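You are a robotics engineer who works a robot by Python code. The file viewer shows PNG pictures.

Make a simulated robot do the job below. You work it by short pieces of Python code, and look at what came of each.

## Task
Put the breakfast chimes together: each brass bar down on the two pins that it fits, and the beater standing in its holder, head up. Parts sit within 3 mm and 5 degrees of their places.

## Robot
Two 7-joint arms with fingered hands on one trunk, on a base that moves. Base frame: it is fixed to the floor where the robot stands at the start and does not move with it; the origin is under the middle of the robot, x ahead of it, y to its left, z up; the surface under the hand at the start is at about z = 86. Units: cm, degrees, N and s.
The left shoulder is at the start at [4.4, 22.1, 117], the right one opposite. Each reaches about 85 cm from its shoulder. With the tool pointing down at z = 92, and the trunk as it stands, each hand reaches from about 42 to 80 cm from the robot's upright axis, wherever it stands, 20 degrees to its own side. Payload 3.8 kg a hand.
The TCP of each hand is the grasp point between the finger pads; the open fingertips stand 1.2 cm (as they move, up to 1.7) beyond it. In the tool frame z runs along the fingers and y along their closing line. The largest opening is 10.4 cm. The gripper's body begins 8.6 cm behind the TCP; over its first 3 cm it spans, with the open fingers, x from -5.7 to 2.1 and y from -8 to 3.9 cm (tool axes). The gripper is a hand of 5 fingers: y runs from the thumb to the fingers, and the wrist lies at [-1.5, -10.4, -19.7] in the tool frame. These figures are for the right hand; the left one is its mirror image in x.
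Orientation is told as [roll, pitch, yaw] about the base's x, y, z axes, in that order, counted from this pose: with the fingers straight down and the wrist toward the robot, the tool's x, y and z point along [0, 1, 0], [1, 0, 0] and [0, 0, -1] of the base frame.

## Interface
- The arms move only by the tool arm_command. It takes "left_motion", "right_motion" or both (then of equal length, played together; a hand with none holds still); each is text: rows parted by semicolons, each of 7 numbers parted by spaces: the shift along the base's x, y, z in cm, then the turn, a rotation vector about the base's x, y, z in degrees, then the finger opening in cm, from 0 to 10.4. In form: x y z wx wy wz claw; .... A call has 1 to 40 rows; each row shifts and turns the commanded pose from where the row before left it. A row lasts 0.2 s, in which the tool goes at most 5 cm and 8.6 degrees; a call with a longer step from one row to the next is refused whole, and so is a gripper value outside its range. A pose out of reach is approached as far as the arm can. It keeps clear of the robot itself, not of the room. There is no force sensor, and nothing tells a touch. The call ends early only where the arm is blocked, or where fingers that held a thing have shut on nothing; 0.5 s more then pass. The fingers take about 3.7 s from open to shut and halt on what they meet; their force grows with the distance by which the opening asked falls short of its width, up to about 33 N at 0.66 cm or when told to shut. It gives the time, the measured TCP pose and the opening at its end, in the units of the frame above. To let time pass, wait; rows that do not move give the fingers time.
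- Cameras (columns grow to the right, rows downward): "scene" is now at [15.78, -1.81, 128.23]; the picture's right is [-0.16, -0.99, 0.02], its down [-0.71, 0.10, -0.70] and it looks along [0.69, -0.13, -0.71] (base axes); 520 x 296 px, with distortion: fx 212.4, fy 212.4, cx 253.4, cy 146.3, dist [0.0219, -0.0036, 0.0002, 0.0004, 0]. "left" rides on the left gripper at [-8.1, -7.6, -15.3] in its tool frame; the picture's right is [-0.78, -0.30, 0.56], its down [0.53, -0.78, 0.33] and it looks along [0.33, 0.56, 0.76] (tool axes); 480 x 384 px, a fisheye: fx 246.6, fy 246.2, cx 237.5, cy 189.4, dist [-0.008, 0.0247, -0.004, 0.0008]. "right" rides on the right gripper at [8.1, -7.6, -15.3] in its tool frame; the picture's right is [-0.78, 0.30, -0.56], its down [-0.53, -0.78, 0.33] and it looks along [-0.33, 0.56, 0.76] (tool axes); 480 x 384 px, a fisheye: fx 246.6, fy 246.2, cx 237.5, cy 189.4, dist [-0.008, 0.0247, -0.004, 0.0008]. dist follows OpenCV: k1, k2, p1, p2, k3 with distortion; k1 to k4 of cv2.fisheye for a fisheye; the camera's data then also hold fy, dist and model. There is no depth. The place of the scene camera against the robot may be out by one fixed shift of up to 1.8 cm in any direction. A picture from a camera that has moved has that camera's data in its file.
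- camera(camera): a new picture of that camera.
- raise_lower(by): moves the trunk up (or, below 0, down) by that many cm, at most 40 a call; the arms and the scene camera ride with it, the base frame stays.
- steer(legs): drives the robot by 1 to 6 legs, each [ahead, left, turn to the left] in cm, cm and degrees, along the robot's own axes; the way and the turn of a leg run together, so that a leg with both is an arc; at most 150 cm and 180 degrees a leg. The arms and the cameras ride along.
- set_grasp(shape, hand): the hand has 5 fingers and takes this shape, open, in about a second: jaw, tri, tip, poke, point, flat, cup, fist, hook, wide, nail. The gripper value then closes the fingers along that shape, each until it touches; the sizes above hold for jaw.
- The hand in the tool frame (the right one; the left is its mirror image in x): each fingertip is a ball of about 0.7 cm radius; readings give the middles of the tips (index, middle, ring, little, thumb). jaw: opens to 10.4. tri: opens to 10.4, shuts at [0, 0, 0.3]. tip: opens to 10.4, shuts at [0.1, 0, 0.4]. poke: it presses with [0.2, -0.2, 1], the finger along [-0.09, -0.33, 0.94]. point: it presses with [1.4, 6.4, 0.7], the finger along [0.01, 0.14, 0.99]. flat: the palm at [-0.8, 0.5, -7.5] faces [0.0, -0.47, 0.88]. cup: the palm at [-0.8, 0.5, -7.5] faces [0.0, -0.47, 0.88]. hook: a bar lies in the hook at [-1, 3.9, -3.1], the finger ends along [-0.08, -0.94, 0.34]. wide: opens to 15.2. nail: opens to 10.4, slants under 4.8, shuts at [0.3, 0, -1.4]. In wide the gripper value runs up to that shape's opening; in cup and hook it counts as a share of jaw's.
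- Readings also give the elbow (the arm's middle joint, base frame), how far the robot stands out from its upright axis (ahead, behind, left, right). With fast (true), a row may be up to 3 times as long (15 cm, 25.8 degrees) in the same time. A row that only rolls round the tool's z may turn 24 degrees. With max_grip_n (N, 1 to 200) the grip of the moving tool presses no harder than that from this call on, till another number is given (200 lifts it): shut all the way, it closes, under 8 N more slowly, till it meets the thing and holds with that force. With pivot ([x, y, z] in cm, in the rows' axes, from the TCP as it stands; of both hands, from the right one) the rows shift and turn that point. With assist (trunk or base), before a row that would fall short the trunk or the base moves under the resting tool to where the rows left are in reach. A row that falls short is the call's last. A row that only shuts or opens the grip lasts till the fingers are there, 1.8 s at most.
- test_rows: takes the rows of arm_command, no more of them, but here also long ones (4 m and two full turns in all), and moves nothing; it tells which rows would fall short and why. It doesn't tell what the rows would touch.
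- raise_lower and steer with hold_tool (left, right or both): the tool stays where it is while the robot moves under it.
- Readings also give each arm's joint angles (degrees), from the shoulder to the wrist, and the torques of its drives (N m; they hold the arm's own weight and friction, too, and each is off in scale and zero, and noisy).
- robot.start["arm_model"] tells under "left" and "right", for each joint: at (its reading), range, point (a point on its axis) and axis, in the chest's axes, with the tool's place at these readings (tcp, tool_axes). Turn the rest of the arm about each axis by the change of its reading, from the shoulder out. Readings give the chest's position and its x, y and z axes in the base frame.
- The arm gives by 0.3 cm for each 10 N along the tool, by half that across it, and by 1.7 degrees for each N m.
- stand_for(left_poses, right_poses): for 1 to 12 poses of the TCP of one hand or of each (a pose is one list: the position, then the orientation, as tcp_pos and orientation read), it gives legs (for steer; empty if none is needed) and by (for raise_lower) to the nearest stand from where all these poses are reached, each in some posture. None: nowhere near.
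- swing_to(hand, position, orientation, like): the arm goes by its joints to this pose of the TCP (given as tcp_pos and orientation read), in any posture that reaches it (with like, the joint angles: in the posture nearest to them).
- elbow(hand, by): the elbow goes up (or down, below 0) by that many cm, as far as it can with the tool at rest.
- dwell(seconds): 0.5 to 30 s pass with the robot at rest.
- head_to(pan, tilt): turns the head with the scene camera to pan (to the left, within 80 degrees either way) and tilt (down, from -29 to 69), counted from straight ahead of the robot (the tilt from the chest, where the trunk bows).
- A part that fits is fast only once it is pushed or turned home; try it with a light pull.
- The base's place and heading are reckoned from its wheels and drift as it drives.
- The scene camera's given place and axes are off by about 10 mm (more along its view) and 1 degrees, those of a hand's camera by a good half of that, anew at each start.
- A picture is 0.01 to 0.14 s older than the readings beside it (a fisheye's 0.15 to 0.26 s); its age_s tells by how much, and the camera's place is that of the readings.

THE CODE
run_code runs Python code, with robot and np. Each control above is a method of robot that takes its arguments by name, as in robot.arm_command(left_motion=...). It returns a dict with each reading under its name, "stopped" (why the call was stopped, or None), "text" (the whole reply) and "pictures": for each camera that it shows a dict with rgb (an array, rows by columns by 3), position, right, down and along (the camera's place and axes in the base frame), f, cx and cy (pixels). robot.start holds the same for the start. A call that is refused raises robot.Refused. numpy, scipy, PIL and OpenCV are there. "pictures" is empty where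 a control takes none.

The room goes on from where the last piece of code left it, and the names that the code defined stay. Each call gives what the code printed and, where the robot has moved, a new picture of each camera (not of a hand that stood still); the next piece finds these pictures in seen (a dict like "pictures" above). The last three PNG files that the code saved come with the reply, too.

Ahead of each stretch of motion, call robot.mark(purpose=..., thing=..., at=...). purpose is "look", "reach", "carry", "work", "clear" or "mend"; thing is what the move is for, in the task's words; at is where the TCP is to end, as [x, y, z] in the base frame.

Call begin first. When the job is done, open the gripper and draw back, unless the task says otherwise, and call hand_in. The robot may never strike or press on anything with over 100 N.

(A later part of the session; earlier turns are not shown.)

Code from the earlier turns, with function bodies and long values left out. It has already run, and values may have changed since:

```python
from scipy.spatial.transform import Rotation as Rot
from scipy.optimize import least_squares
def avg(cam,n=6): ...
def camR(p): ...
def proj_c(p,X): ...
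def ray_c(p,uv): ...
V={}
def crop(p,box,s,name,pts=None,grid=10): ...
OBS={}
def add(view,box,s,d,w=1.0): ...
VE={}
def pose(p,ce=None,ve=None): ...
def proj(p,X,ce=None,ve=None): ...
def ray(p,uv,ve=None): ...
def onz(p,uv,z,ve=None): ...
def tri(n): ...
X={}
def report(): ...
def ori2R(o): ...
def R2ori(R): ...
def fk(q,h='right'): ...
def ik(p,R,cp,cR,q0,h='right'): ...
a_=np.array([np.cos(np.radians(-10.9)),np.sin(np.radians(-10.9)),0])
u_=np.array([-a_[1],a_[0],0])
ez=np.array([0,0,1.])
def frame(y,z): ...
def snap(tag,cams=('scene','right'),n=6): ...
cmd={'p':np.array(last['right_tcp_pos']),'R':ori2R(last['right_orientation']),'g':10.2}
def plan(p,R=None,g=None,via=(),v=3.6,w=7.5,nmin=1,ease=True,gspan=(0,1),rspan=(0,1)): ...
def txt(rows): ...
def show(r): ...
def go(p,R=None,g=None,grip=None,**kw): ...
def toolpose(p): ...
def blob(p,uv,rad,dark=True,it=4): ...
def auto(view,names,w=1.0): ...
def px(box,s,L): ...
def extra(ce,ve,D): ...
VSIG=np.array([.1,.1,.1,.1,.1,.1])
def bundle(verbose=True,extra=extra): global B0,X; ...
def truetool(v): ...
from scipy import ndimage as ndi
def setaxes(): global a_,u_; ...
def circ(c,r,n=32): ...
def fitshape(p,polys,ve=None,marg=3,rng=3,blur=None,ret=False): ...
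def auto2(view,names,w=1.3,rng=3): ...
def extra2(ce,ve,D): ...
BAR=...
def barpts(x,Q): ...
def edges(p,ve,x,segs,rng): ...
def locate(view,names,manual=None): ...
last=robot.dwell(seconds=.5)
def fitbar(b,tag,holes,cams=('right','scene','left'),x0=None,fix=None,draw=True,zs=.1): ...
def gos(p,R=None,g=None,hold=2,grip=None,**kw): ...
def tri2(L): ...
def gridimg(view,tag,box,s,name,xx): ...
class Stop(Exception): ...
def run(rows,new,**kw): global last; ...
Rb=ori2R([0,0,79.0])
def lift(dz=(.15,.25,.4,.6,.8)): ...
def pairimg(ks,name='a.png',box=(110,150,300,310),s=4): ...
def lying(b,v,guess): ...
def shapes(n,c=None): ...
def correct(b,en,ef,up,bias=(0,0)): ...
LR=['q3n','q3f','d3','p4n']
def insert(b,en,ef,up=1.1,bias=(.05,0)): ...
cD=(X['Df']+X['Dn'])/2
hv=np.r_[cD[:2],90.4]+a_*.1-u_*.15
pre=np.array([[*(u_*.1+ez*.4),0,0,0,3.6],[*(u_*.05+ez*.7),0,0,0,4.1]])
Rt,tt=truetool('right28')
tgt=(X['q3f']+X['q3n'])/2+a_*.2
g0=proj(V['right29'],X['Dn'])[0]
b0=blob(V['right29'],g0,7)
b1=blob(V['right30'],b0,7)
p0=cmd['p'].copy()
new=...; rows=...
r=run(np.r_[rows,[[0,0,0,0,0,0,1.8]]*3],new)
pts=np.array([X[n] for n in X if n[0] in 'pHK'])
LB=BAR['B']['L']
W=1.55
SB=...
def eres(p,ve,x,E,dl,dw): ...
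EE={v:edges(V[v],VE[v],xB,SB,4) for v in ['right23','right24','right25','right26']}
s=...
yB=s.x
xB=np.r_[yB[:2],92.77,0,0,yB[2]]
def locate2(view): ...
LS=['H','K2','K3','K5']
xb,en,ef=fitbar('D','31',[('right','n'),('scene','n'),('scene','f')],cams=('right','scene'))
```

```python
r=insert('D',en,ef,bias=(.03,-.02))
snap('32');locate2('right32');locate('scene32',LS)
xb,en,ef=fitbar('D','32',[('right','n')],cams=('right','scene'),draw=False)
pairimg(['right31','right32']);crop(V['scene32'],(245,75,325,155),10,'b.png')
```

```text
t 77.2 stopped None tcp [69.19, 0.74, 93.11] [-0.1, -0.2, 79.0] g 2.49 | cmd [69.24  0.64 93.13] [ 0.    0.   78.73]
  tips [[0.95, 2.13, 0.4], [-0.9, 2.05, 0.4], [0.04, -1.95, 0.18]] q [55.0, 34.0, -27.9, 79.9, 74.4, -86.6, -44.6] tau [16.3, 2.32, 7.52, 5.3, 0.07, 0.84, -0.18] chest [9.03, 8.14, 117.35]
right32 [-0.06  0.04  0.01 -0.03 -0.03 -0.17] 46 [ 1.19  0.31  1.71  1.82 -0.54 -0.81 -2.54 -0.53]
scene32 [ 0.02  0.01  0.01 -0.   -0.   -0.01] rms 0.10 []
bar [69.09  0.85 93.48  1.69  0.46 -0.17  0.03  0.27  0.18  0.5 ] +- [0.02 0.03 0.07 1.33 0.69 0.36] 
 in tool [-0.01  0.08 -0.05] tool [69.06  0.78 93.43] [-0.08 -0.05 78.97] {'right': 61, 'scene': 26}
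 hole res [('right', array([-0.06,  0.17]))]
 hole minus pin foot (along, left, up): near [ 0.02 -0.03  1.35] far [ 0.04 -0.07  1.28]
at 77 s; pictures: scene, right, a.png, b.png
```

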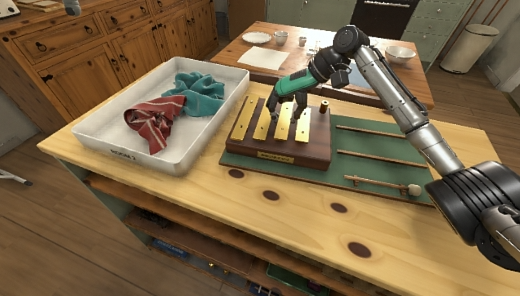

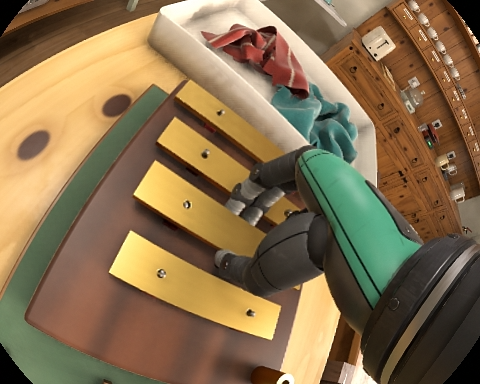

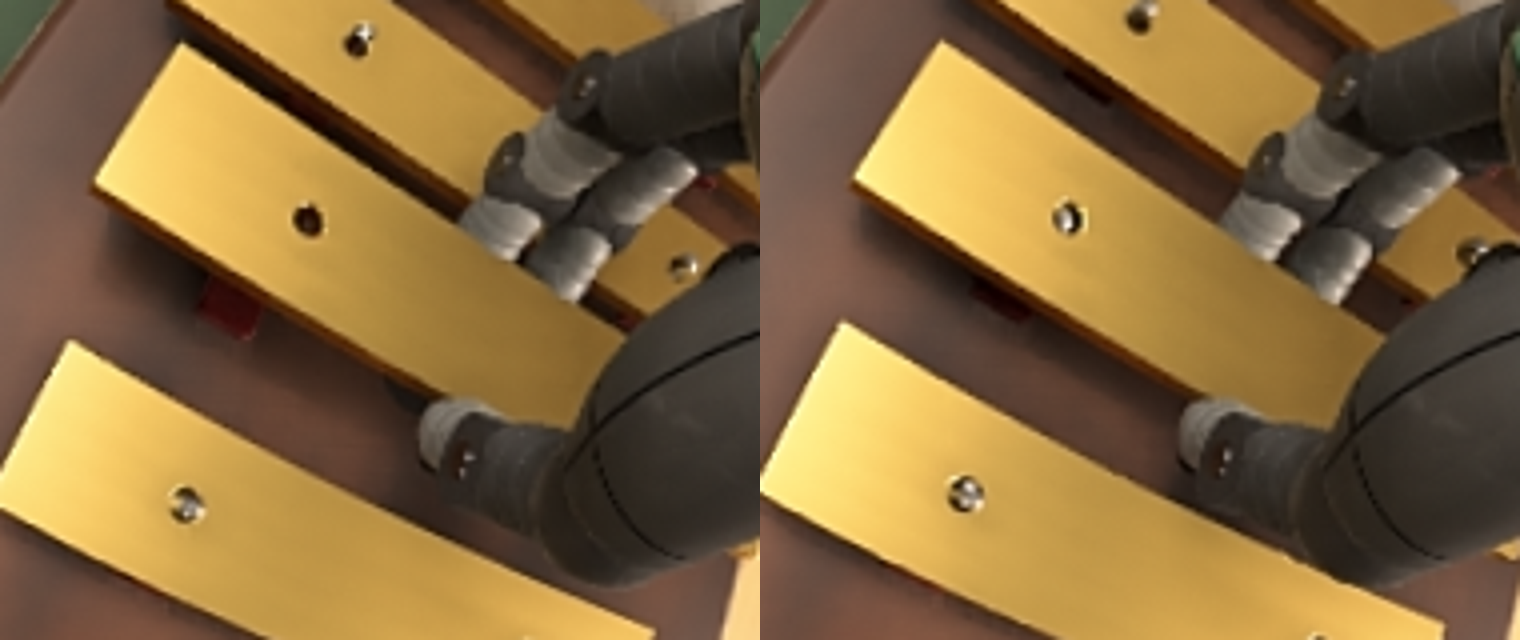

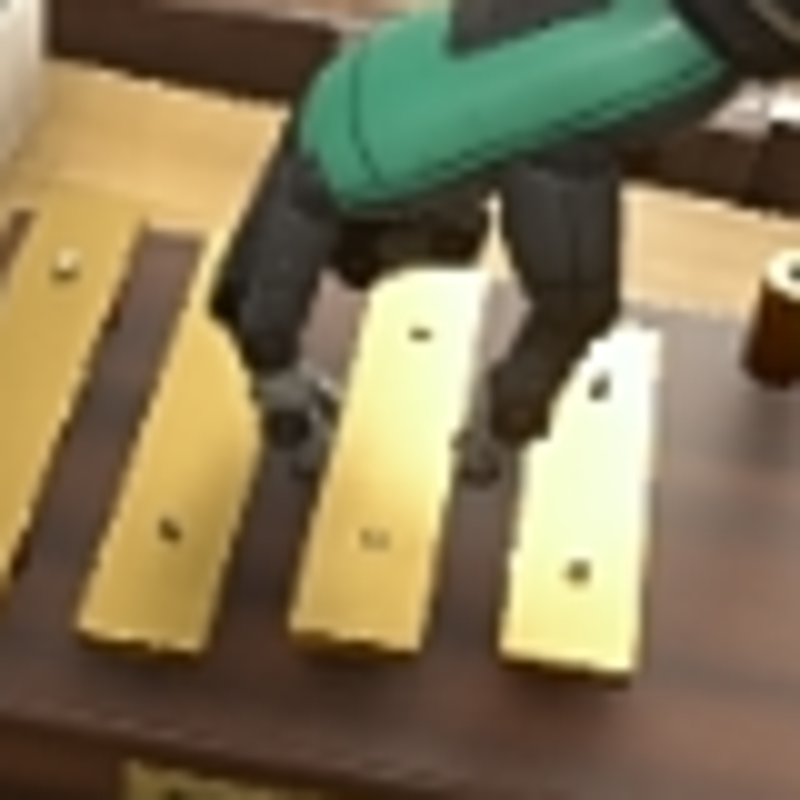

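```python
r=gos(np.r_[cmd['p'][:2],92.85]+u_*.08,v=.15,ease=False,hold=2)
snap('33');locate2('right33');locate('scene33',LS)
xb,en,ef=fitbar('D','33',[],cams=('right','scene'),draw=False)
pairimg(['right32','right33'],box=(100,130,310,345));crop(V['scene33'],(245,75,325,155),10,'b.png')
```

```text
t 78.1 stopped None tcp [69.08, 0.85, 93.01] [-0.2, -0.3, 78.9] g 2.49 | cmd [69.26  0.72 92.85] [ 0.    0.   78.73]
  tips [[0.95, 2.13, 0.4], [-0.9, 2.05, 0.4], [0.04, -2.04, 0.29]] q [54.6, 34.0, -27.9, 80.1, 74.2, -86.2, -44.6] tau [15.42, 2.5, 7.14, 6.27, 0.42, 0.66, -0.08] chest [9.05, 8.12, 117.35]
right33 [-0.05  0.05 -0.02 -0.05 -0.11 -0.12] 46 [ 1.44  0.58  1.8   2.38 -0.82 -1.33 -2.65  0.41]
scene33 [ 0.02  0.01  0.01 -0.01 -0.   -0.02] rms 0.10 []
bar [69.06  0.88 93.06  1.64  0.28 -0.27 -0.    0.29  0.21  0.5 ] +- [0.06 0.04 0.07 1.42 0.69 0.36] 
 in tool [ 0.02  0.1  -0.02] tool [69.06  0.78 93.04] [-0.17 -0.15 78.94] {'right': 61, 'scene': 26}
 hole res []
 hole minus pin foot (along, left, up): near [-0.02  0.    0.92] far [-0.   -0.06  0.87]
at 78 s; pictures: scene, a.png, b.png
```

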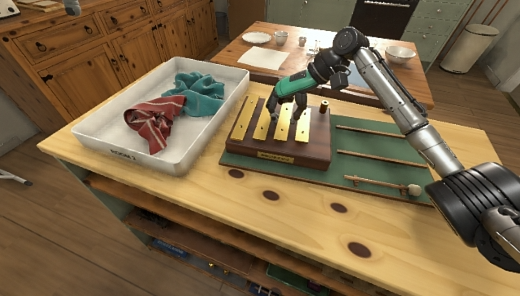

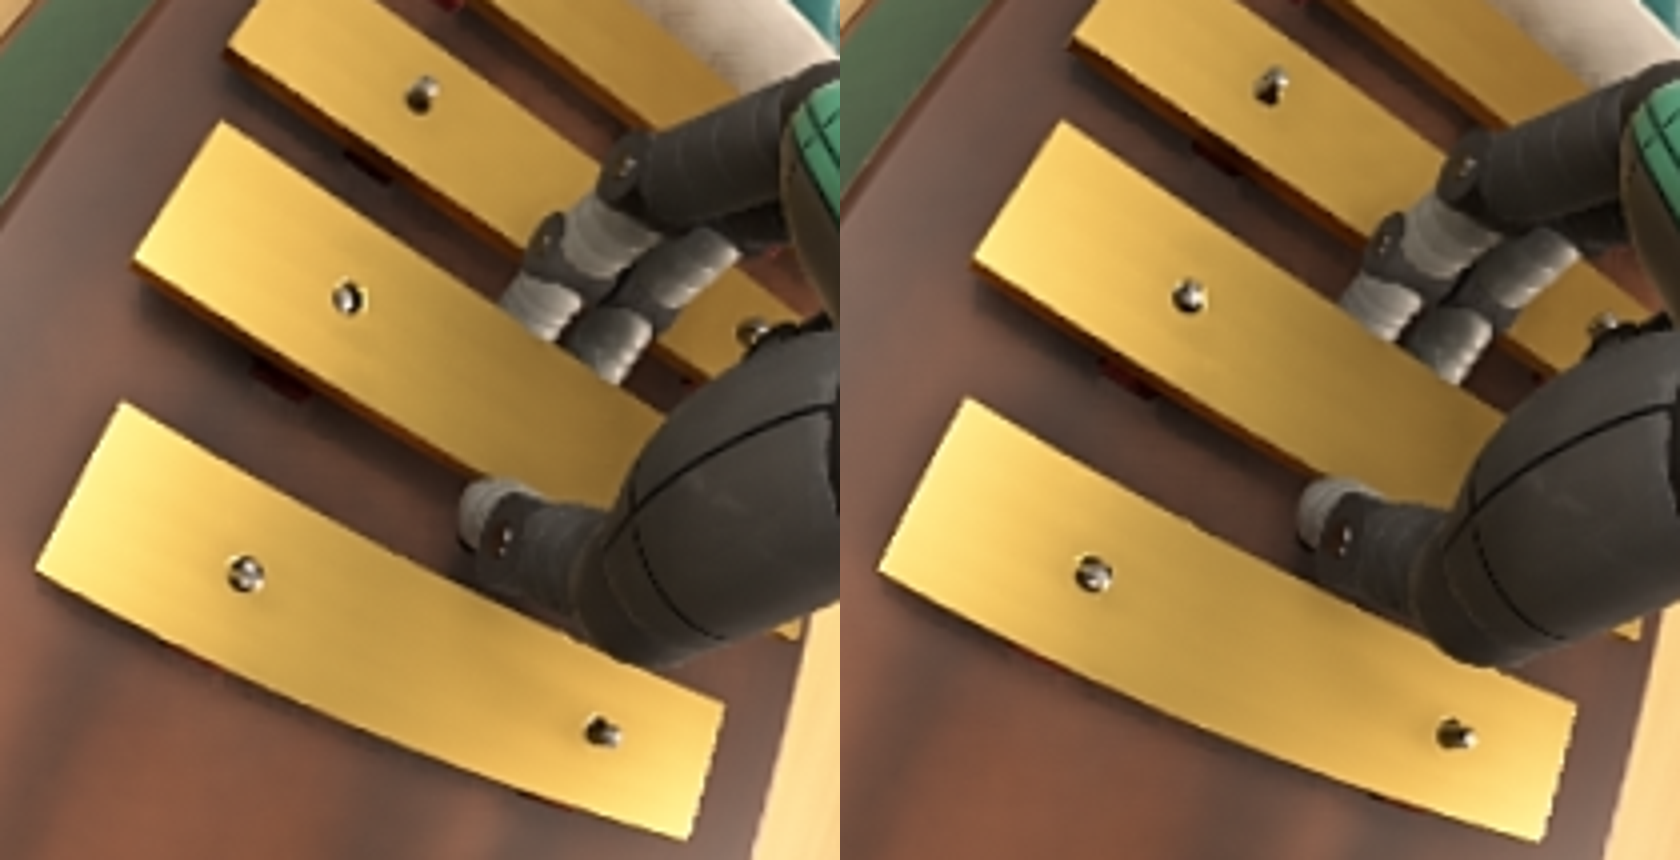

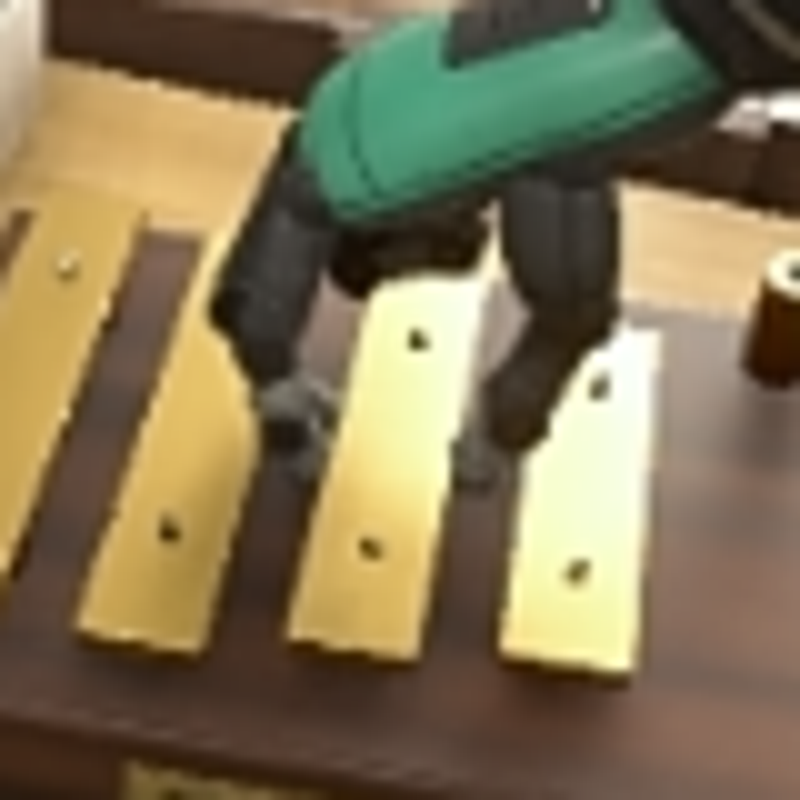

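```python
robot.mark(purpose='carry',thing='last brass bar',at=[69.1,0.9,92.8])
r=run(np.array([[0,0,-.15,0,0,0,1.8]]),{'p':cmd['p']-ez*.15})
robot.mark(purpose='clear',thing='last brass bar',at=(cmd['p']+[0,0,3]).round(1).tolist())
r=run(np.array([[0,0,0,0,0,0,3.5]]),{'g':3.5})
snap('34');pairimg(['right33','right34'],box=(100,130,310,345))
crop(V['right12'],(0,115,130,285),7,'b.png');crop(V['right4'],(25,40,175,195),7,'c.png')
```

```text
t 78.6 stopped None tcp [69.08, 0.86, 92.98] [-0.2, -0.3, 78.8] g 2.49 | cmd [69.26  0.72 92.7 ] [ 0.    0.   78.73]
  tips [[0.95, 2.13, 0.4], [-0.9, 2.05, 0.4], [0.04, -2.04, 0.29]] q [54.5, 34.0, -27.8, 80.2, 74.2, -86.0, -44.7] tau [13.95, 2.44, 6.29, 5.47, 0.3, 0.5, -0.1] chest [9.02, 8.11, 117.35]
t 79.9 stopped None tcp [69.17, 0.74, 92.89] [-0.1, -0.2, 78.8] g 3.47 | cmd [69.26  0.72 92.7 ] [ 0.    0.   78.73]
  tips [[0.9, 2.33, 0.42], [-0.93, 2.36, 0.36], [-0.03, -2.45, 0.25]] q [54.5, 34.0, -27.8, 80.0, 74.2, -86.1, -44.7] tau [13.28, 1.55, 4.73, 5.17, 0.43, 0.39, -0.03] chest [9.01, 8.08, 117.33]
at 80 s; pictures: scene, right, a.png, b.png, c.png
```

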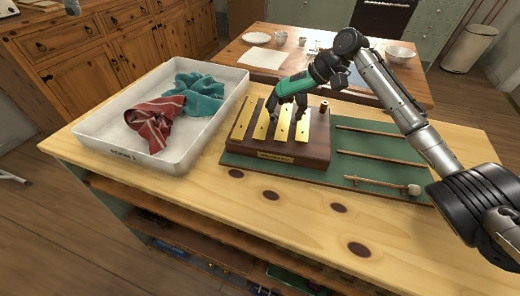

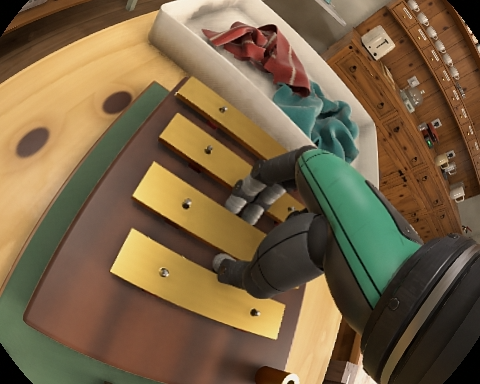

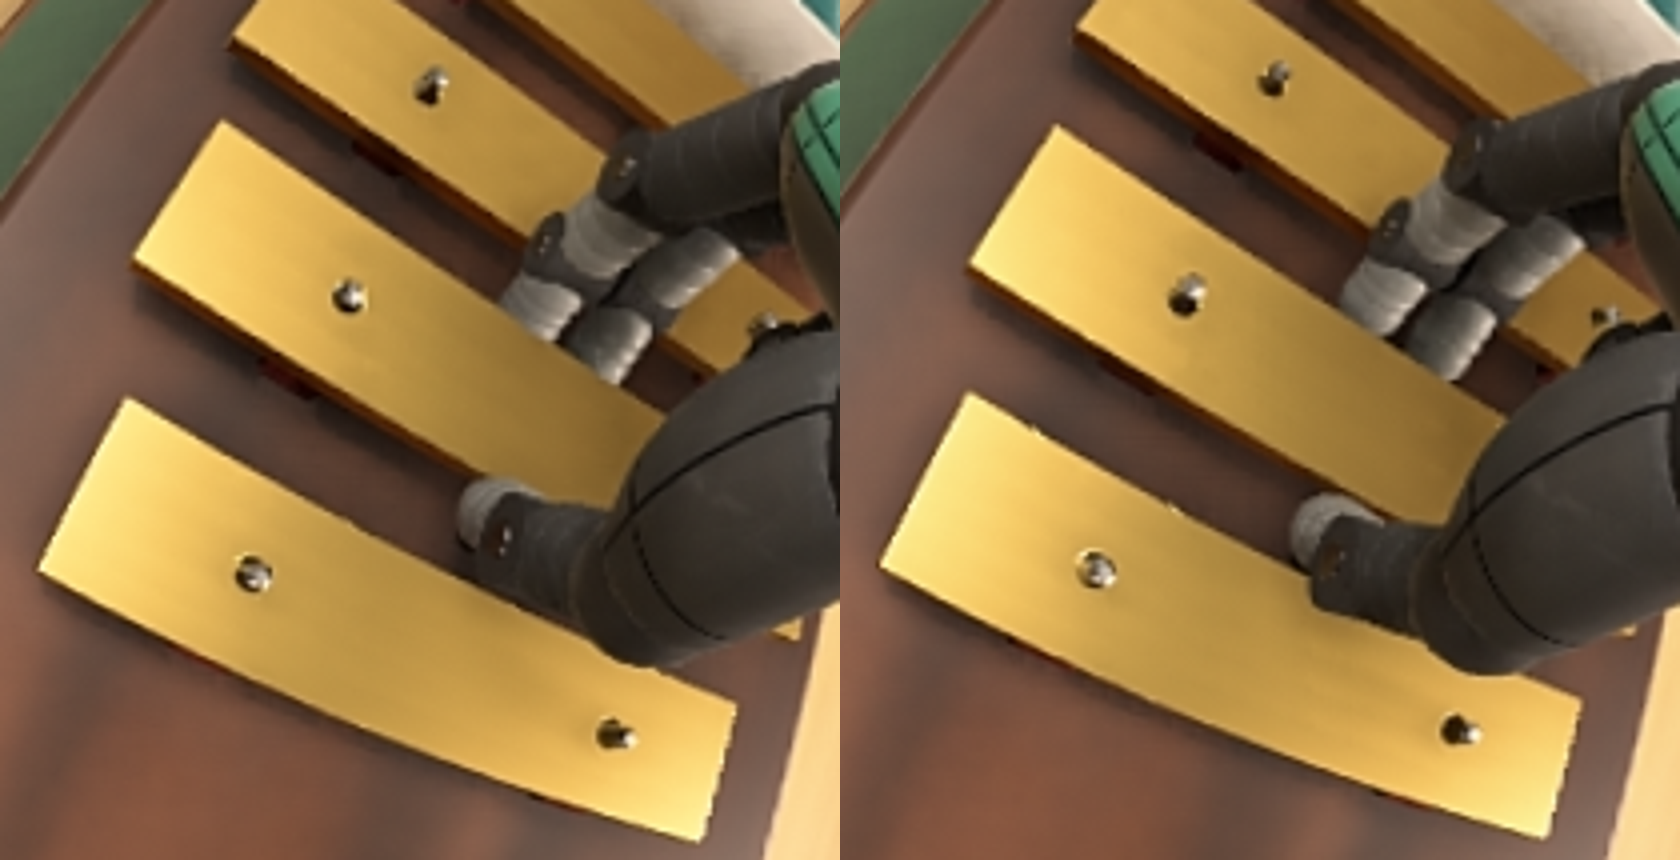

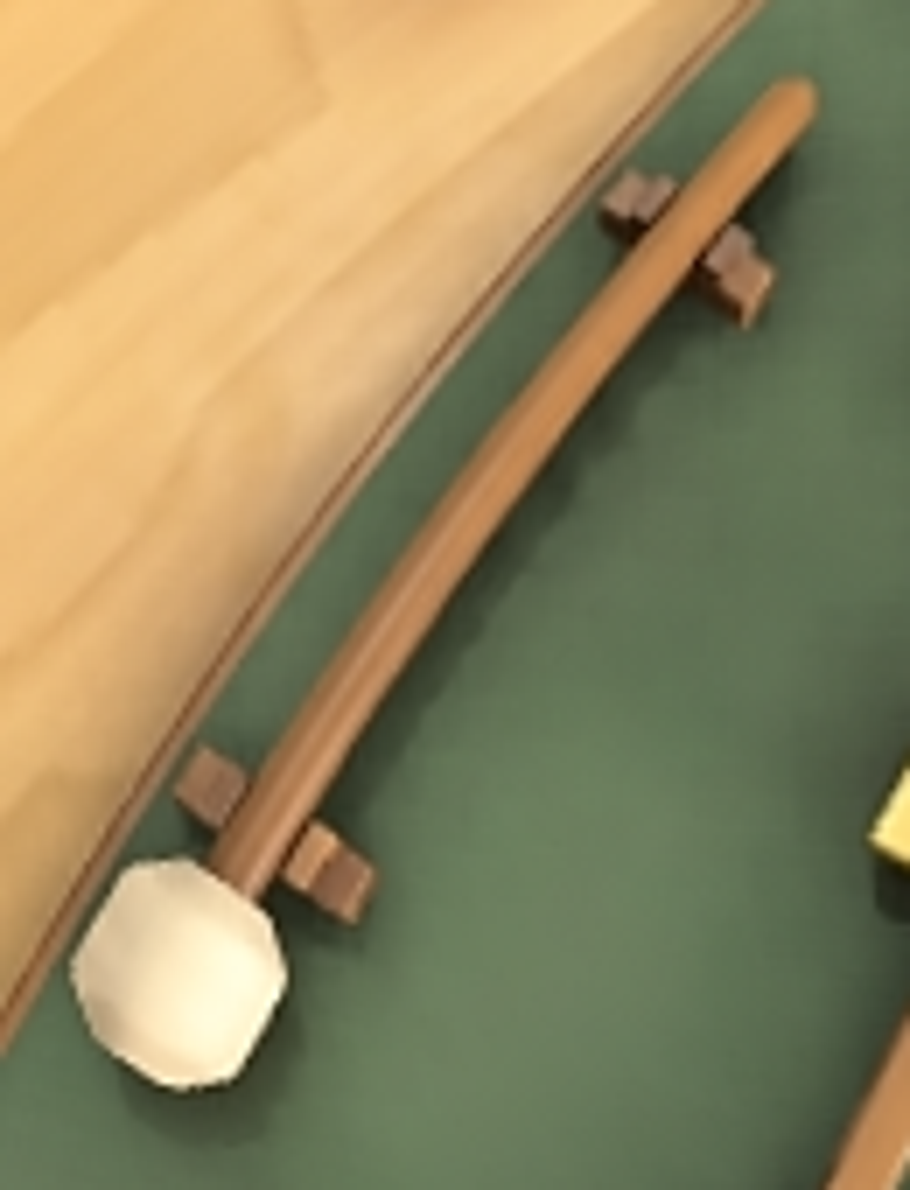

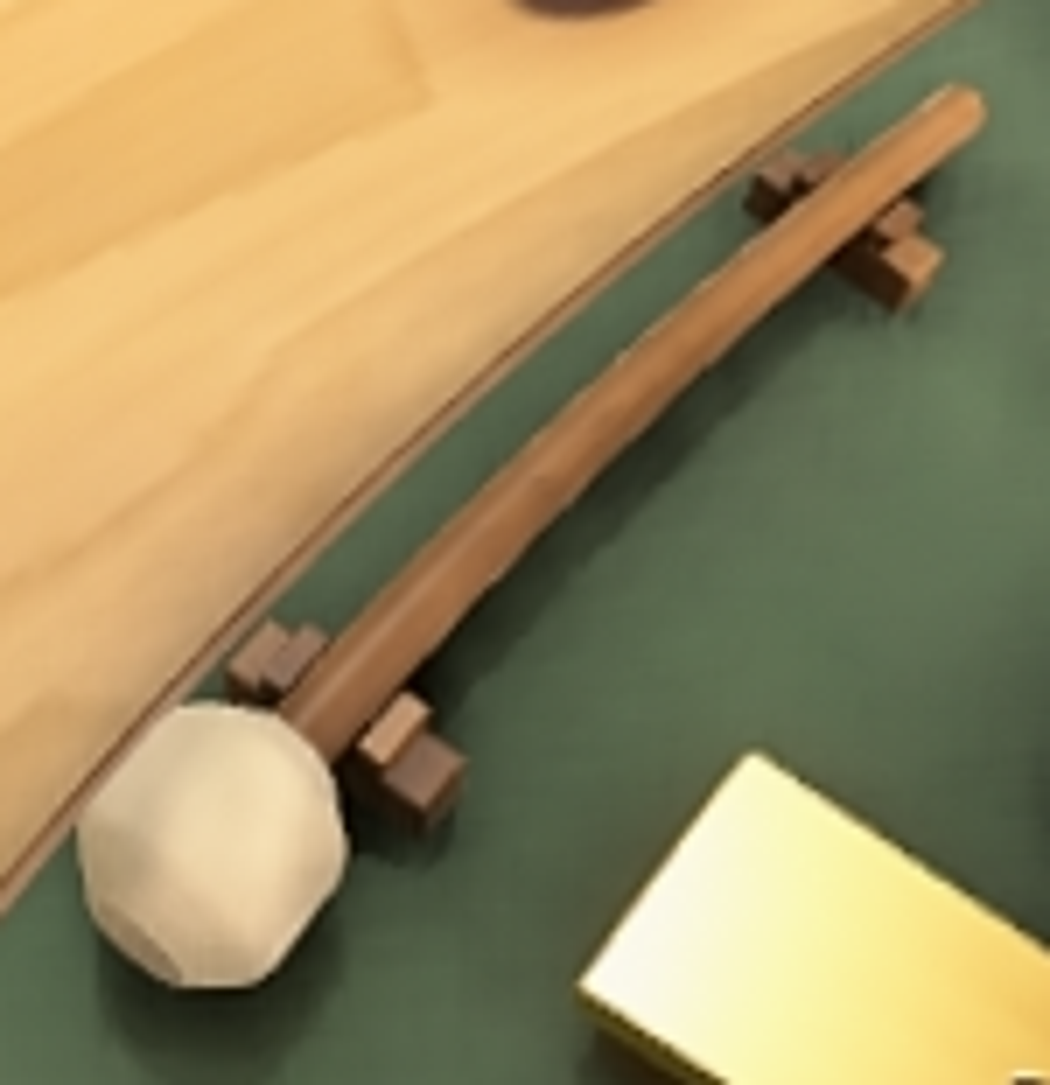

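```python
locate('right4',['K3','K5','An','Bn','Dn','Df','d4'])
head,e=tri2([('right12',px((0,115),7,(179,973))),('right4',px((25,40),7,(212,846))),('scene1',px((210,85),6,(1229,630))),('right1',px((100,185),7,(853,974))),('right28',px((0,0),3,(296,375))),('right2',px((40,110),5,(129,473)))]);print(head,e)
tip,e=tri2([('right12',px((0,115),7,(800,91))),('right4',px((25,40),7,(968,100))),('scene1',px((210,85),6,(806,549))),('right1',px((100,185),7,(486,573))),('right16',px((0,0),3,(86,866))),('right28',px((0,0),3,(538,150)))]);print(tip,e)
d=tip-head;print(np.linalg.norm(d),d/np.linalg.norm(d),u_)
def width(v,box,s,A,B,P):
    t,dd=ray(V[v],px(box,s,[A,B]),VE[v]);return np.arccos(dd[0]@dd[1])*np.linalg.norm(P-t)
print('shaft',width('right12',(0,115),7,(398,570),(450,607),head+d*.37),'end',width('right12',(0,115),7,(735,128),(773,165),head+d*.93),'head',width('right12',(0,115),7,(93,915),(263,1028),head))
print('holder hole',width('right16',(60,120),4,(927,803),(920,846),X['H']),'outer',width('right16',(60,120),4,(930,781),(916,869),X['H']),X['H'])
crop(V['right17'],(255,300,325,350),14,'a.png',proj(V['right17'],np.r_[[X['H']],circ(X['H'],.5,8),circ(np.r_[X['H'][:2],91.63],1.05,8)],None,VE['right17']))
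cR=np.array(last['chest axes']).T;cp=np.array(last['chest position']);qn=np.array(last['right_joint angles'])
for phd in (0,15,30,45):
    ph=np.radians(phd);Rp=frame(a_,-ez*np.cos(ph)+u_*np.sin(ph))
    for nm,pp,hh in (('head',head,16),('shaft',head+u_*5,11)):
        q,e=ik(pp,Rp,cp,cR,qn);out='%d %s pick %s %.2f'%(phd,nm,q.round(0),e)
        for psi in (60,90,120):
            Ru=Rot.from_euler('z',psi,degrees=True).as_matrix()@Rot.from_rotvec(-a_*np.pi/2).as_matrix()@Rp
            q2,e=ik(np.r_[X['H'][:2],92+hh],Ru,cp,cR,q);out+='\n      psi %d %s %.2f elbow z %.0f'%(psi,q2.round(0),e,(cR@fk(q2)[2][3]+cp)[2])
        print(out)
```

```text
right4 [-0.    0.    0.04 -0.02  0.07  0.01] rms 0.13 []
[ 51.45 -27.28  88.56] [np.float64(0.46), np.float64(0.27), np.float64(0.39), np.float64(0.25), np.float64(0.3), np.float64(0.47)]
[ 54.35 -12.62  88.5 ] [np.float64(0.54), np.float64(0.09), np.float64(0.24), np.float64(0.38), np.float64(1.4), np.float64(0.25)]
14.942212750999177 [ 0.19  0.98 -0.  ] [0.2  0.98 0.  ]
shaft 0.8244736493584255 end 0.7973583243018445 head 2.442077579247378
holder hole 0.9657892581381778 outer 1.9755563513277319 [ 74.89 -10.64  94.85]
0 head pick [-26.  35.  39. 137.  35. -81.  25.] 0.00
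      psi 60 [ 26.  30. -16. 118. -24. -56. -41.] 0.00 elbow z 94
      psi 90 [ 28.  74. -28. 118. -11. -21.  -5.] 0.00 elbow z 109
      psi 120 [ 31.  76. -27.  99. -13.  29.  -0.] 0.00 elbow z 110
0 shaft pick [-26.  45.  29. 139.  32. -81.  40.] 0.00
      psi 60 [ 21.  31. -19. 115. -31. -52. -32.] 0.00 elbow z 93
      psi 90 [ 25.  72. -31. 115. -31. -20.  10.] 0.00 elbow z 108
      psi 120 [ 28.  73. -30.  96.  -7.  30. -11.] 0.00 elbow z 109
15 head pick [-26.  28.  46. 132.  51. -76.  19.] 0.00
      psi 60 [ 34.  32. -16. 118.  -7. -69. -41.] 0.00 elbow z 96
      psi 90 [ 40.  76. -32. 117.  35. -27. -34.] 0.00 elbow z 111
      psi 120 [  29.   42.    8.   98.   93.  -63. -123.] 0.00 elbow z 98
15 shaft pick [-25.  32.  37. 136.  44. -75.  29.] 0.00
      psi 60 [ 27.  31. -16. 116. -12. -63. -37.] 0.00 elbow z 94
      psi 90 [ 31.  73. -30. 116.  23. -23. -28.] 0.00 elbow z 109
      psi 120 [-34. 114.  15.  96.  41.  34. -26.] 0.00 elbow z 125
30 head pick [-25.  24.  50. 125.  66. -73.  13.] 0.00
      psi 60 [ 78.  64. -64. 114.  27. -69.  -4.] 0.00 elbow z 113
      psi 90 [ 56.  74. -40. 112.  62. -39. -48.] 0.00 elbow z 112
      psi 120 [  41.   53.   -7.   93.   97.  -67. -108.] 0.00 elbow z 104
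30 shaft pick [-24.  25.  43. 130.  59. -71.  22.] 0.00
      psi 60 [ 66.  62. -59. 114.  19. -66.  -2.] 0.00 elbow z 110
      psi 90 [ 47.  73. -38. 112.  56. -34. -45.] 0.00 elbow z 111
      psi 120 [  34.   49.   -3.   92.   95.  -65. -113.] 0.00 elbow z 101
45 head pick [-24.  22.  52. 117.  81. -71.   8.] 0.00
      psi 60 [ 86.  64. -67. 108.  47. -67.  -6.] 0.00 elbow z 115
      psi 90 [ 69.  69. -47. 102.  79. -53. -53.] 0.00 elbow z 113
      psi 120 [ 62.  58. -30.  83. 103. -73. -99.] 0.00 elbow z 110
45 shaft pick [-24.  20.  46. 123.  75. -67.  15.] 0.00
      psi 60 [ 76.  64. -64. 109.  40. -64.  -4.] 0.00 elbow z 113
      psi 90 [ 58.  69. -42. 103.  75. -48. -54.] 0.00 elbow z 111
      psi 120 [  53.   56.  -24.   84.  101.  -71. -103.] 0.00 elbow z 107
at 80 s; pictures: a.png
```

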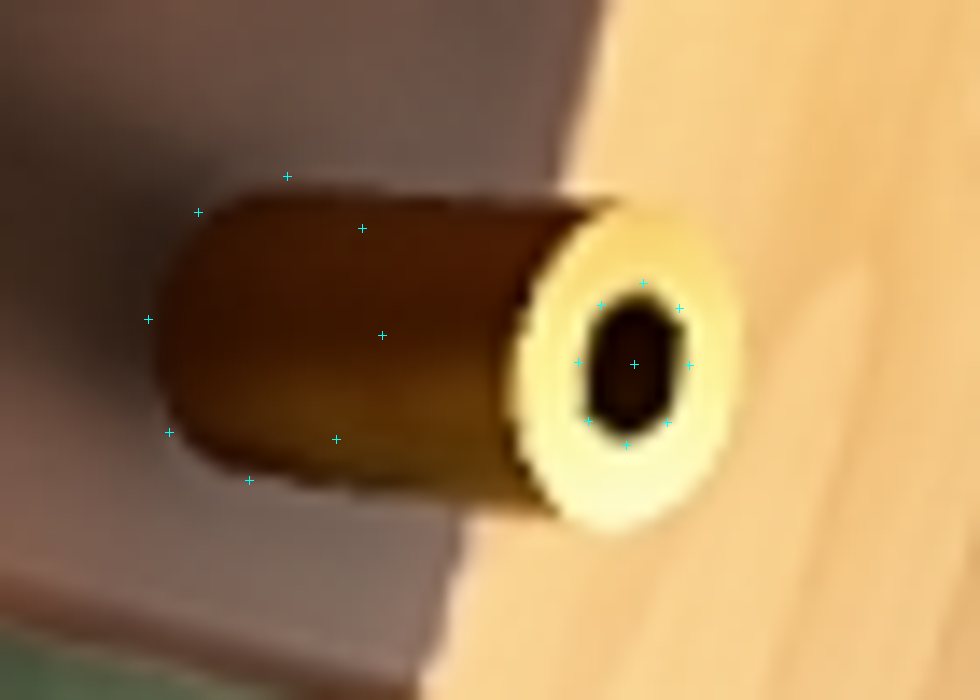

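```python
ph=np.radians(9);Rp=frame(a_,-ez*np.cos(ph)+u_*np.sin(ph))
G=head+u_*5.0;G[2]=88.54
Tg=G-Rp@np.array([0,-.03,.3])
Ru=Rot.from_euler('z',85,degrees=True).as_matrix()@Rot.from_rotvec(-a_*np.pi/2).as_matrix()@Rp
sv=dict(cmd)
pre=np.array([[*(u_*.08+ez*.5),0,0,0,3.5],[*(u_*.04+ez*.7),0,0,0,3.9]])
cmd['p']=cmd['p']+pre[:,:3].sum(0);cmd['g']=4.4
rowsA,newA=plan(Tg+ez*3,Rp,4.4,via=[cmd['p']+ez*3.5,Tg+ez*10+u_*3+a_*2],v=4.0,w=8.3,rspan=(.06,.98))
rowsA=np.r_[pre,rowsA];cmd.update(newA)
r2,n2=plan(Tg);cmd.update(n2)
r3,n3=plan(np.r_[X['H'][:2],106.5],Ru,via=[Tg+ez*12],rspan=(.12,1),w=8.3);cmd.update(n3)
r4,n4=plan(np.r_[X['H'][:2],101]);cmd.update(sv)
print(len(rowsA),len(r3))
def merge(rows,k): return np.array([np.r_[rows[i:i+k,:6].sum(0),rows[i,6]] for i in range(0,len(rows),k)])
t=robot.test_rows(right_motion=txt(np.r_[rowsA,r2,merge(r3,3),r4]));print(t['text'])
```

```text
18 22
right hand would fall short: row 22, 23 (row 22: joint 4 at its end (1 is at the shoulder); short by 4.7 cm and 19.0 degrees; another posture of the arm reaches the last pose; with assist the robot looks for a place from which the rows are in reach)
right fingertips at the last pose, as now bent (base frame): [[75.8, -8.3, 100.0], [76.0, -8.4, 101.8], [69.0, -9.2, 104.4], [68.7, -9.3, 105.7], [74.5, -12.9, 100.9]]
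at 80 s; pictures: scene
```

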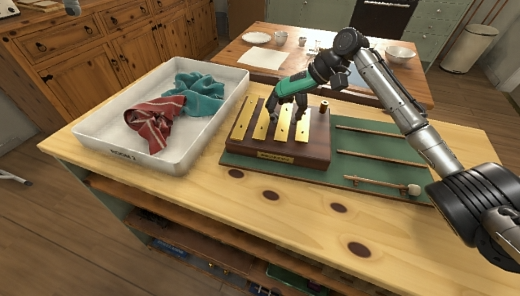

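```python
def sm(t,a,b):
    x=np.clip((t-a)/(b-a),0,1);return .5*x+.5*x*x*(3-2*x)
def rows_from(Ps,Rs,g):
    return np.array([[*(Ps[i+1]-Ps[i]),*np.degrees(Rot.from_matrix(Rs[i+1]@Rs[i].T).as_rotvec()),g] for i in range(len(Ps)-1)])
def carry(p0,pe,N=23,psi=85):
    ts=np.linspace(0,1,N+1)
    Ps=[np.r_[p0[:2]+a_[:2]*((pe-p0)@a_)*sm(t,0.03,.95)+u_[:2]*((pe-p0)@u_)*sm(t,0.1,1),p0[2]+(pe[2]-p0[2])*sm(t,0,.75)] for t in ts]
    Rs=[Rot.from_euler('z',psi*sm(t,.03,.8),degrees=True).as_matrix()@Rot.from_rotvec(-a_*np.pi/2*sm(t,.22,1)).as_matrix()@Rp for t in ts]
    return Ps,Rs
Ps,Rs=carry(Tg+ez*2.2,np.r_[X['H'][:2],106.8]);r3=rows_from(Ps,Rs,0)
sh=cp+cR@np.array([3.97,-22.1,0])
print(np.linalg.norm(r3[:,3:6],axis=1).max())
print(np.array([np.linalg.norm(p+R@[-1.5,-10.4,-19.7]-sh) for p,R in zip(Ps,Rs)]))
print(np.array([p+R@Rp.T@(tip-Tg) for p,R in zip(Ps,Rs)]).T)
t=robot.test_rows(right_motion=txt(np.r_[merge(rowsA,2),r2,[[0,0,2.2,0,0,0,0]],r3,r4]));print(t['text'])
```

```text
8.334072983491565
[27.65 27.76 28.55 29.49 30.62 31.96 32.96 33.86 34.65 35.29 35.76 36.05 36.17 36.16 36.08 35.98 35.92 35.94 36.05 36.1  36.2  36.43 36.68 36.61]
[[ 54.35  54.36  54.4   54.48  54.6   54.74  54.91  55.14  55.46  55.91  56.53  57.36  58.42  59.72  61.24  62.94  64.77  66.65  68.53  70.34  72.01
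   73.46  74.62  75.19]
 [-12.62 -12.62 -12.66 -12.44 -12.08 -11.71 -11.38 -11.14 -11.   -10.99 -11.11 -11.32 -11.61 -11.9  -12.17 -12.36 -12.45 -12.42 -12.27 -11.98 -11.66
  -11.38 -11.12 -10.83]
 [ 90.7   91.23  91.9   92.7   93.6   94.58  95.16  95.64  96.03  96.36  96.62  96.84  97.02  97.17  97.3   97.42  97.53  97.61  97.36  97.09  96.93
   96.84  96.81  96.81]]
every row is in reach
right fingertips at the last pose, as now bent (base frame): [[75.8, -8.3, 100.3], [76.0, -8.4, 102.1], [69.0, -9.2, 104.7], [68.7, -9.3, 106.0], [74.5, -12.9, 101.2]]
at 80 s; pictures: scene
```

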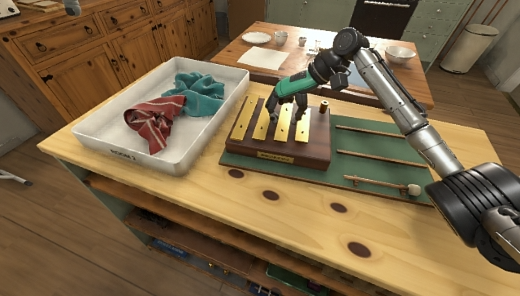

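```python
robot.mark(purpose='reach',thing='beater',at=Tg.round(1).tolist())
rowsA[8:,6]=np.linspace(4.2,2.8,len(rowsA)-8);newA['g']=2.8
r=run(np.r_[rowsA,[[0,0,0,0,0,0,2.8]]*2],newA);print(r['right_elbow'])
snap('35')
pts=np.array([X[n] for n in X if n[0] in 'pHK']+[head,tip,G])
crop(V['right35'],(0,0,480,384),3,'a.png',proj(V['right35'],pts))
crop(V['scene35'],(215,80,455,220),6,'b.png',proj(V['scene35'],pts))
```

```text
t 84.1 stopped None tcp [52.29, -22.34, 91.91] [9.2, 0.1, -11.5] g 2.94 | cmd [ 52.46 -22.43  91.84] [  9.     0.   -11.46]
  tips [[0.96, 2.16, 0.43], [-0.89, 2.08, 0.35], [0.0, -2.2, 0.35]] q [-22.0, 37.2, 37.8, 139.4, 42.7, -83.8, 33.0] tau [2.81, 5.35, 5.12, 5.21, -0.25, 0.5, -0.02] chest [9.05, 8.11, 117.34]
[13.07, -33.02, 96.41]
at 84 s; pictures: scene, right, a.png, b.png
```

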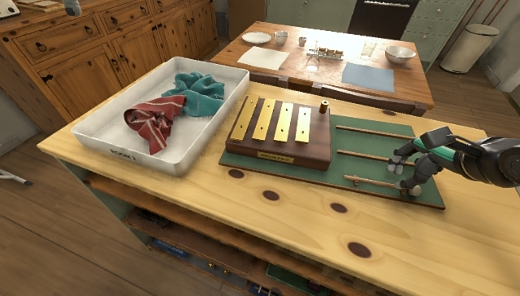

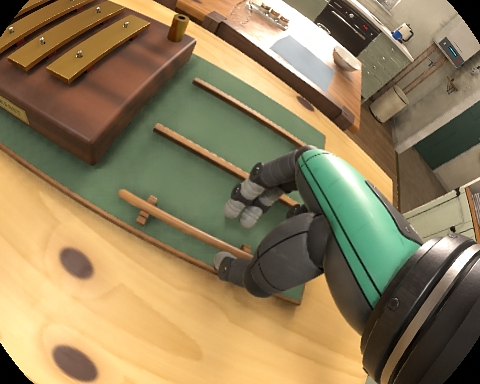

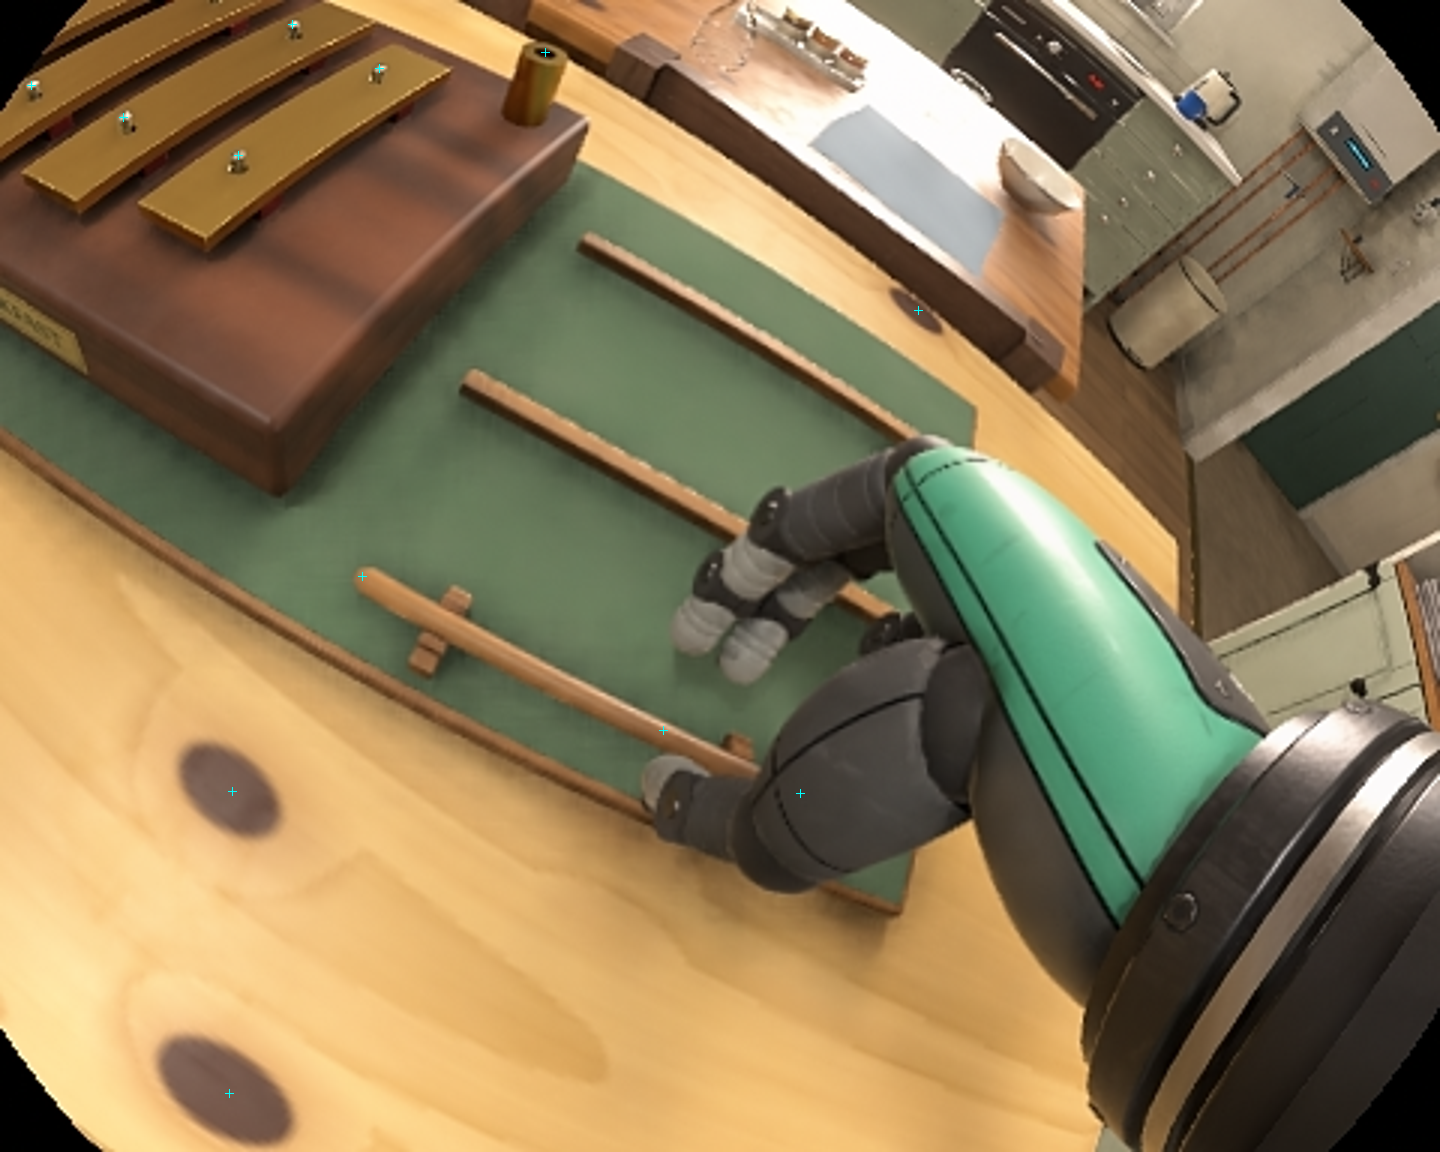

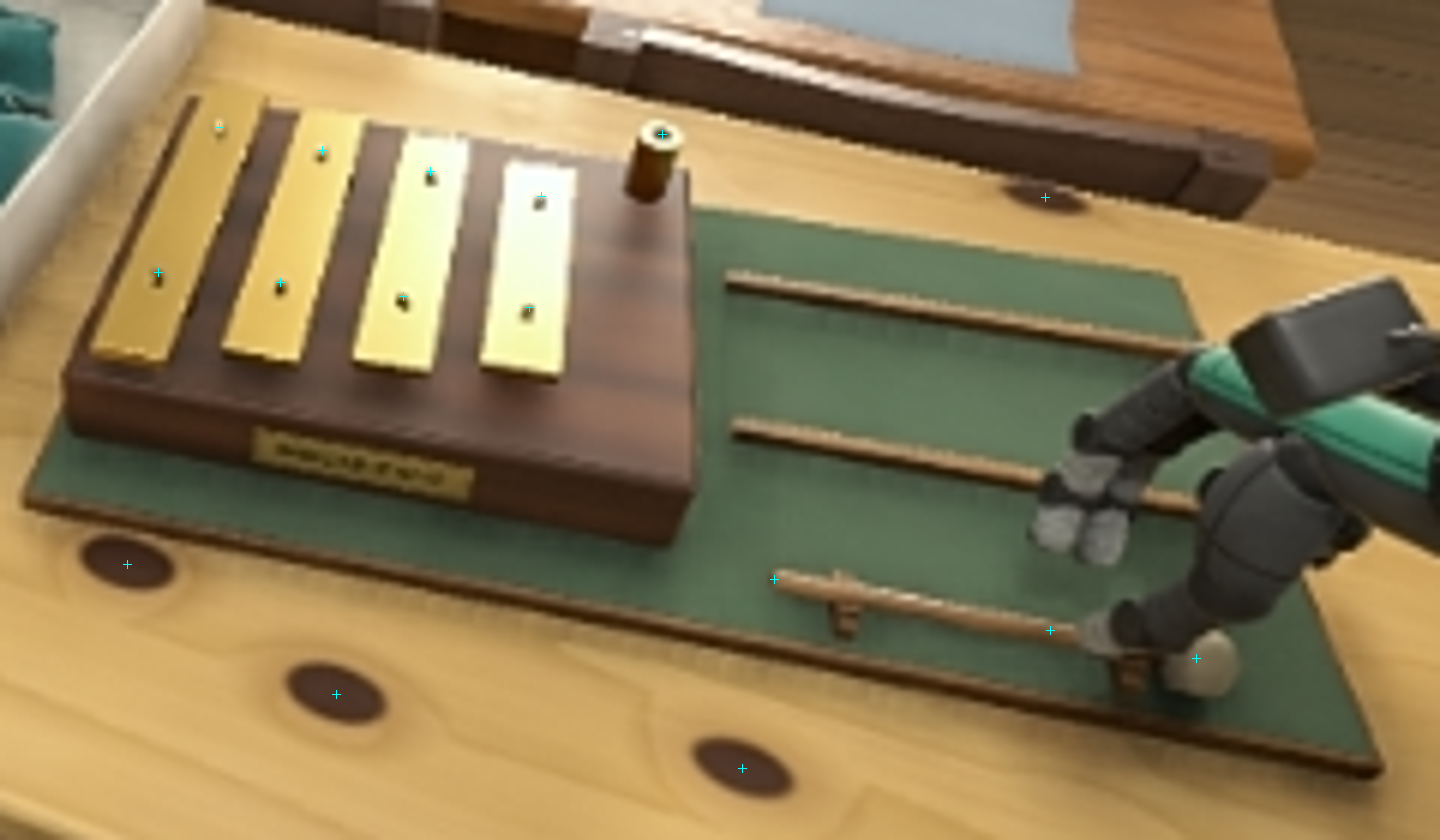

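```python
locate('right35',['K3','K5','H','p4n','p4f','p3n']);locate('scene35',LS)
def shaftpts(v,A,B,ts,chan=lambda g:g[...,0]-g[...,1]*.3):
    p=V[v];ve=VE.get(v);g=chan(p['rgb'].astype(float));out=[]
    for t in ts:
        q=A+(B-A)*t;uv,u2=proj(p,[q,q+(B-A)*.01],None,ve);tt=(u2-uv)/np.linalg.norm(u2-uv);nn=np.array([tt[1],-tt[0]])
        w=.4*p['f']/np.linalg.norm(q-p['position']);s=np.arange(-w-4,w+4,.1)
        pr=np.mean([ndi.map_coordinates(g,[uv[1]+s*nn[1]+k*tt[1],uv[0]+s*nn[0]+k*tt[0]],order=1) for k in(-1,0,1)],0)
        gr=ndi.gaussian_filter1d(pr,4,order=1);a=s[np.where(s<0,gr,-9).argmax()];b=s[np.where(s>0,gr,9).argmin()]
        out.append((t,uv+nn*(a+b)/2,nn,(b-a)/w*.4))
    return out
vs=['right35','right12','right4','right18','right1','right3','scene1']
SP={v:shaftpts(v,head,tip,np.linspace(.45,.7,8)) for v in vs}
def f(x): return np.array([(uv-proj(V[v],head+(tip-head)*t+a_*x[0]+ez*x[1],None,VE[v])[0])@nn for v in vs for t,uv,nn,w in SP[v]])
s=least_squares(f,[0,0],loss='soft_l1',f_scale=.3);print(s.x,s.fun.reshape(len(vs),-1).mean(1),[np.median([o[3] for o in SP[v]]).round(2) for v in vs])
G2=head+(tip-head)/3+a_*s.x[0]+ez*s.x[1]
Rt,tt=truetool('right35');print(tt,G2,G2-Rt@[0,-.03,.3]-tt)
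```

```text
right35 [ 0.01 -0.06 -0.22  0.02  0.01  0.05] rms 1.71 [('H', array([-1.6,  5.6]))]
scene35 [ 0.02  0.01  0.01 -0.   -0.   -0.02] rms 0.10 []
[-0.01 -0.1 ] [ 0.47 -0.16  0.13  0.09 -0.6  -0.14 -0.5 ] [np.float64(0.72), np.float64(0.78), np.float64(0.82), np.float64(0.81), np.float64(0.69), np.float64(0.78), np.float64(0.82)]
[ 52.28 -22.26  91.79] [ 52.4  -22.39  88.44] [ 0.14 -0.18 -3.05]
at 84 s; pictures: none, as the robot has not moved
```

```python
for k in [k for k in OBS if k[0]=='right35']: OBS.pop(k)
locate('right35',['K3','K5','p4n','p4f','p3n']);Rt,tt=truetool('right35');d=G2+ez*.02-Rt@[0,-.03,.3]-tt;print(d)
r=go(cmd['p']+a_*(d@a_)*.7+ez*(d[2]-.08),g=2.2,nmin=5)
r=run(np.array([[0,0,0,0,0,0,0.],[0,0,0,0,0,0,0.]]),{'g':0.},max_grip_n=12)
snap('36');crop(V['right36'],(100,130,320,320),5,'a.png');crop(V['scene36'],(335,140,445,215),10,'b.png')
```

```text
right35 [ 0.07  0.01 -0.17  0.01  0.05  0.01] rms 0.25 []
[ 0.17 -0.17 -3.05]
t 85.4 stopped None tcp [52.39, -22.2, 88.6] [9.2, 0.2, -11.4] g 2.2 | cmd [ 52.6  -22.46  88.7 ] [  9.     0.   -11.46]
  tips [[0.85, 1.83, 0.44], [-0.81, 1.77, 0.35], [-0.04, -1.89, 0.28]] q [-24.1, 34.8, 34.4, 137.2, 38.8, -78.5, 31.5] tau [1.76, 4.3, 5.38, 6.13, -0.3, 0.6, -0.06] chest [9.05, 8.11, 117.34]
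t 87.3 stopped None tcp [52.37, -22.2, 88.63] [9.2, 0.1, -11.4] g 0.29 | cmd [ 52.6  -22.46  88.7 ] [  9.     0.   -11.46]
  tips [[0.92, 0.85, 0.26], [-0.87, 0.84, 0.44], [-0.03, -0.93, 0.31]] q [-24.1, 34.8, 34.4, 137.3, 38.8, -78.5, 31.5] tau [2.65, 4.84, 5.59, 6.11, -0.32, 0.69, -0.02] chest [9.04, 8.11, 117.34]
at 87 s; pictures: scene, right, a.png, b.png
```

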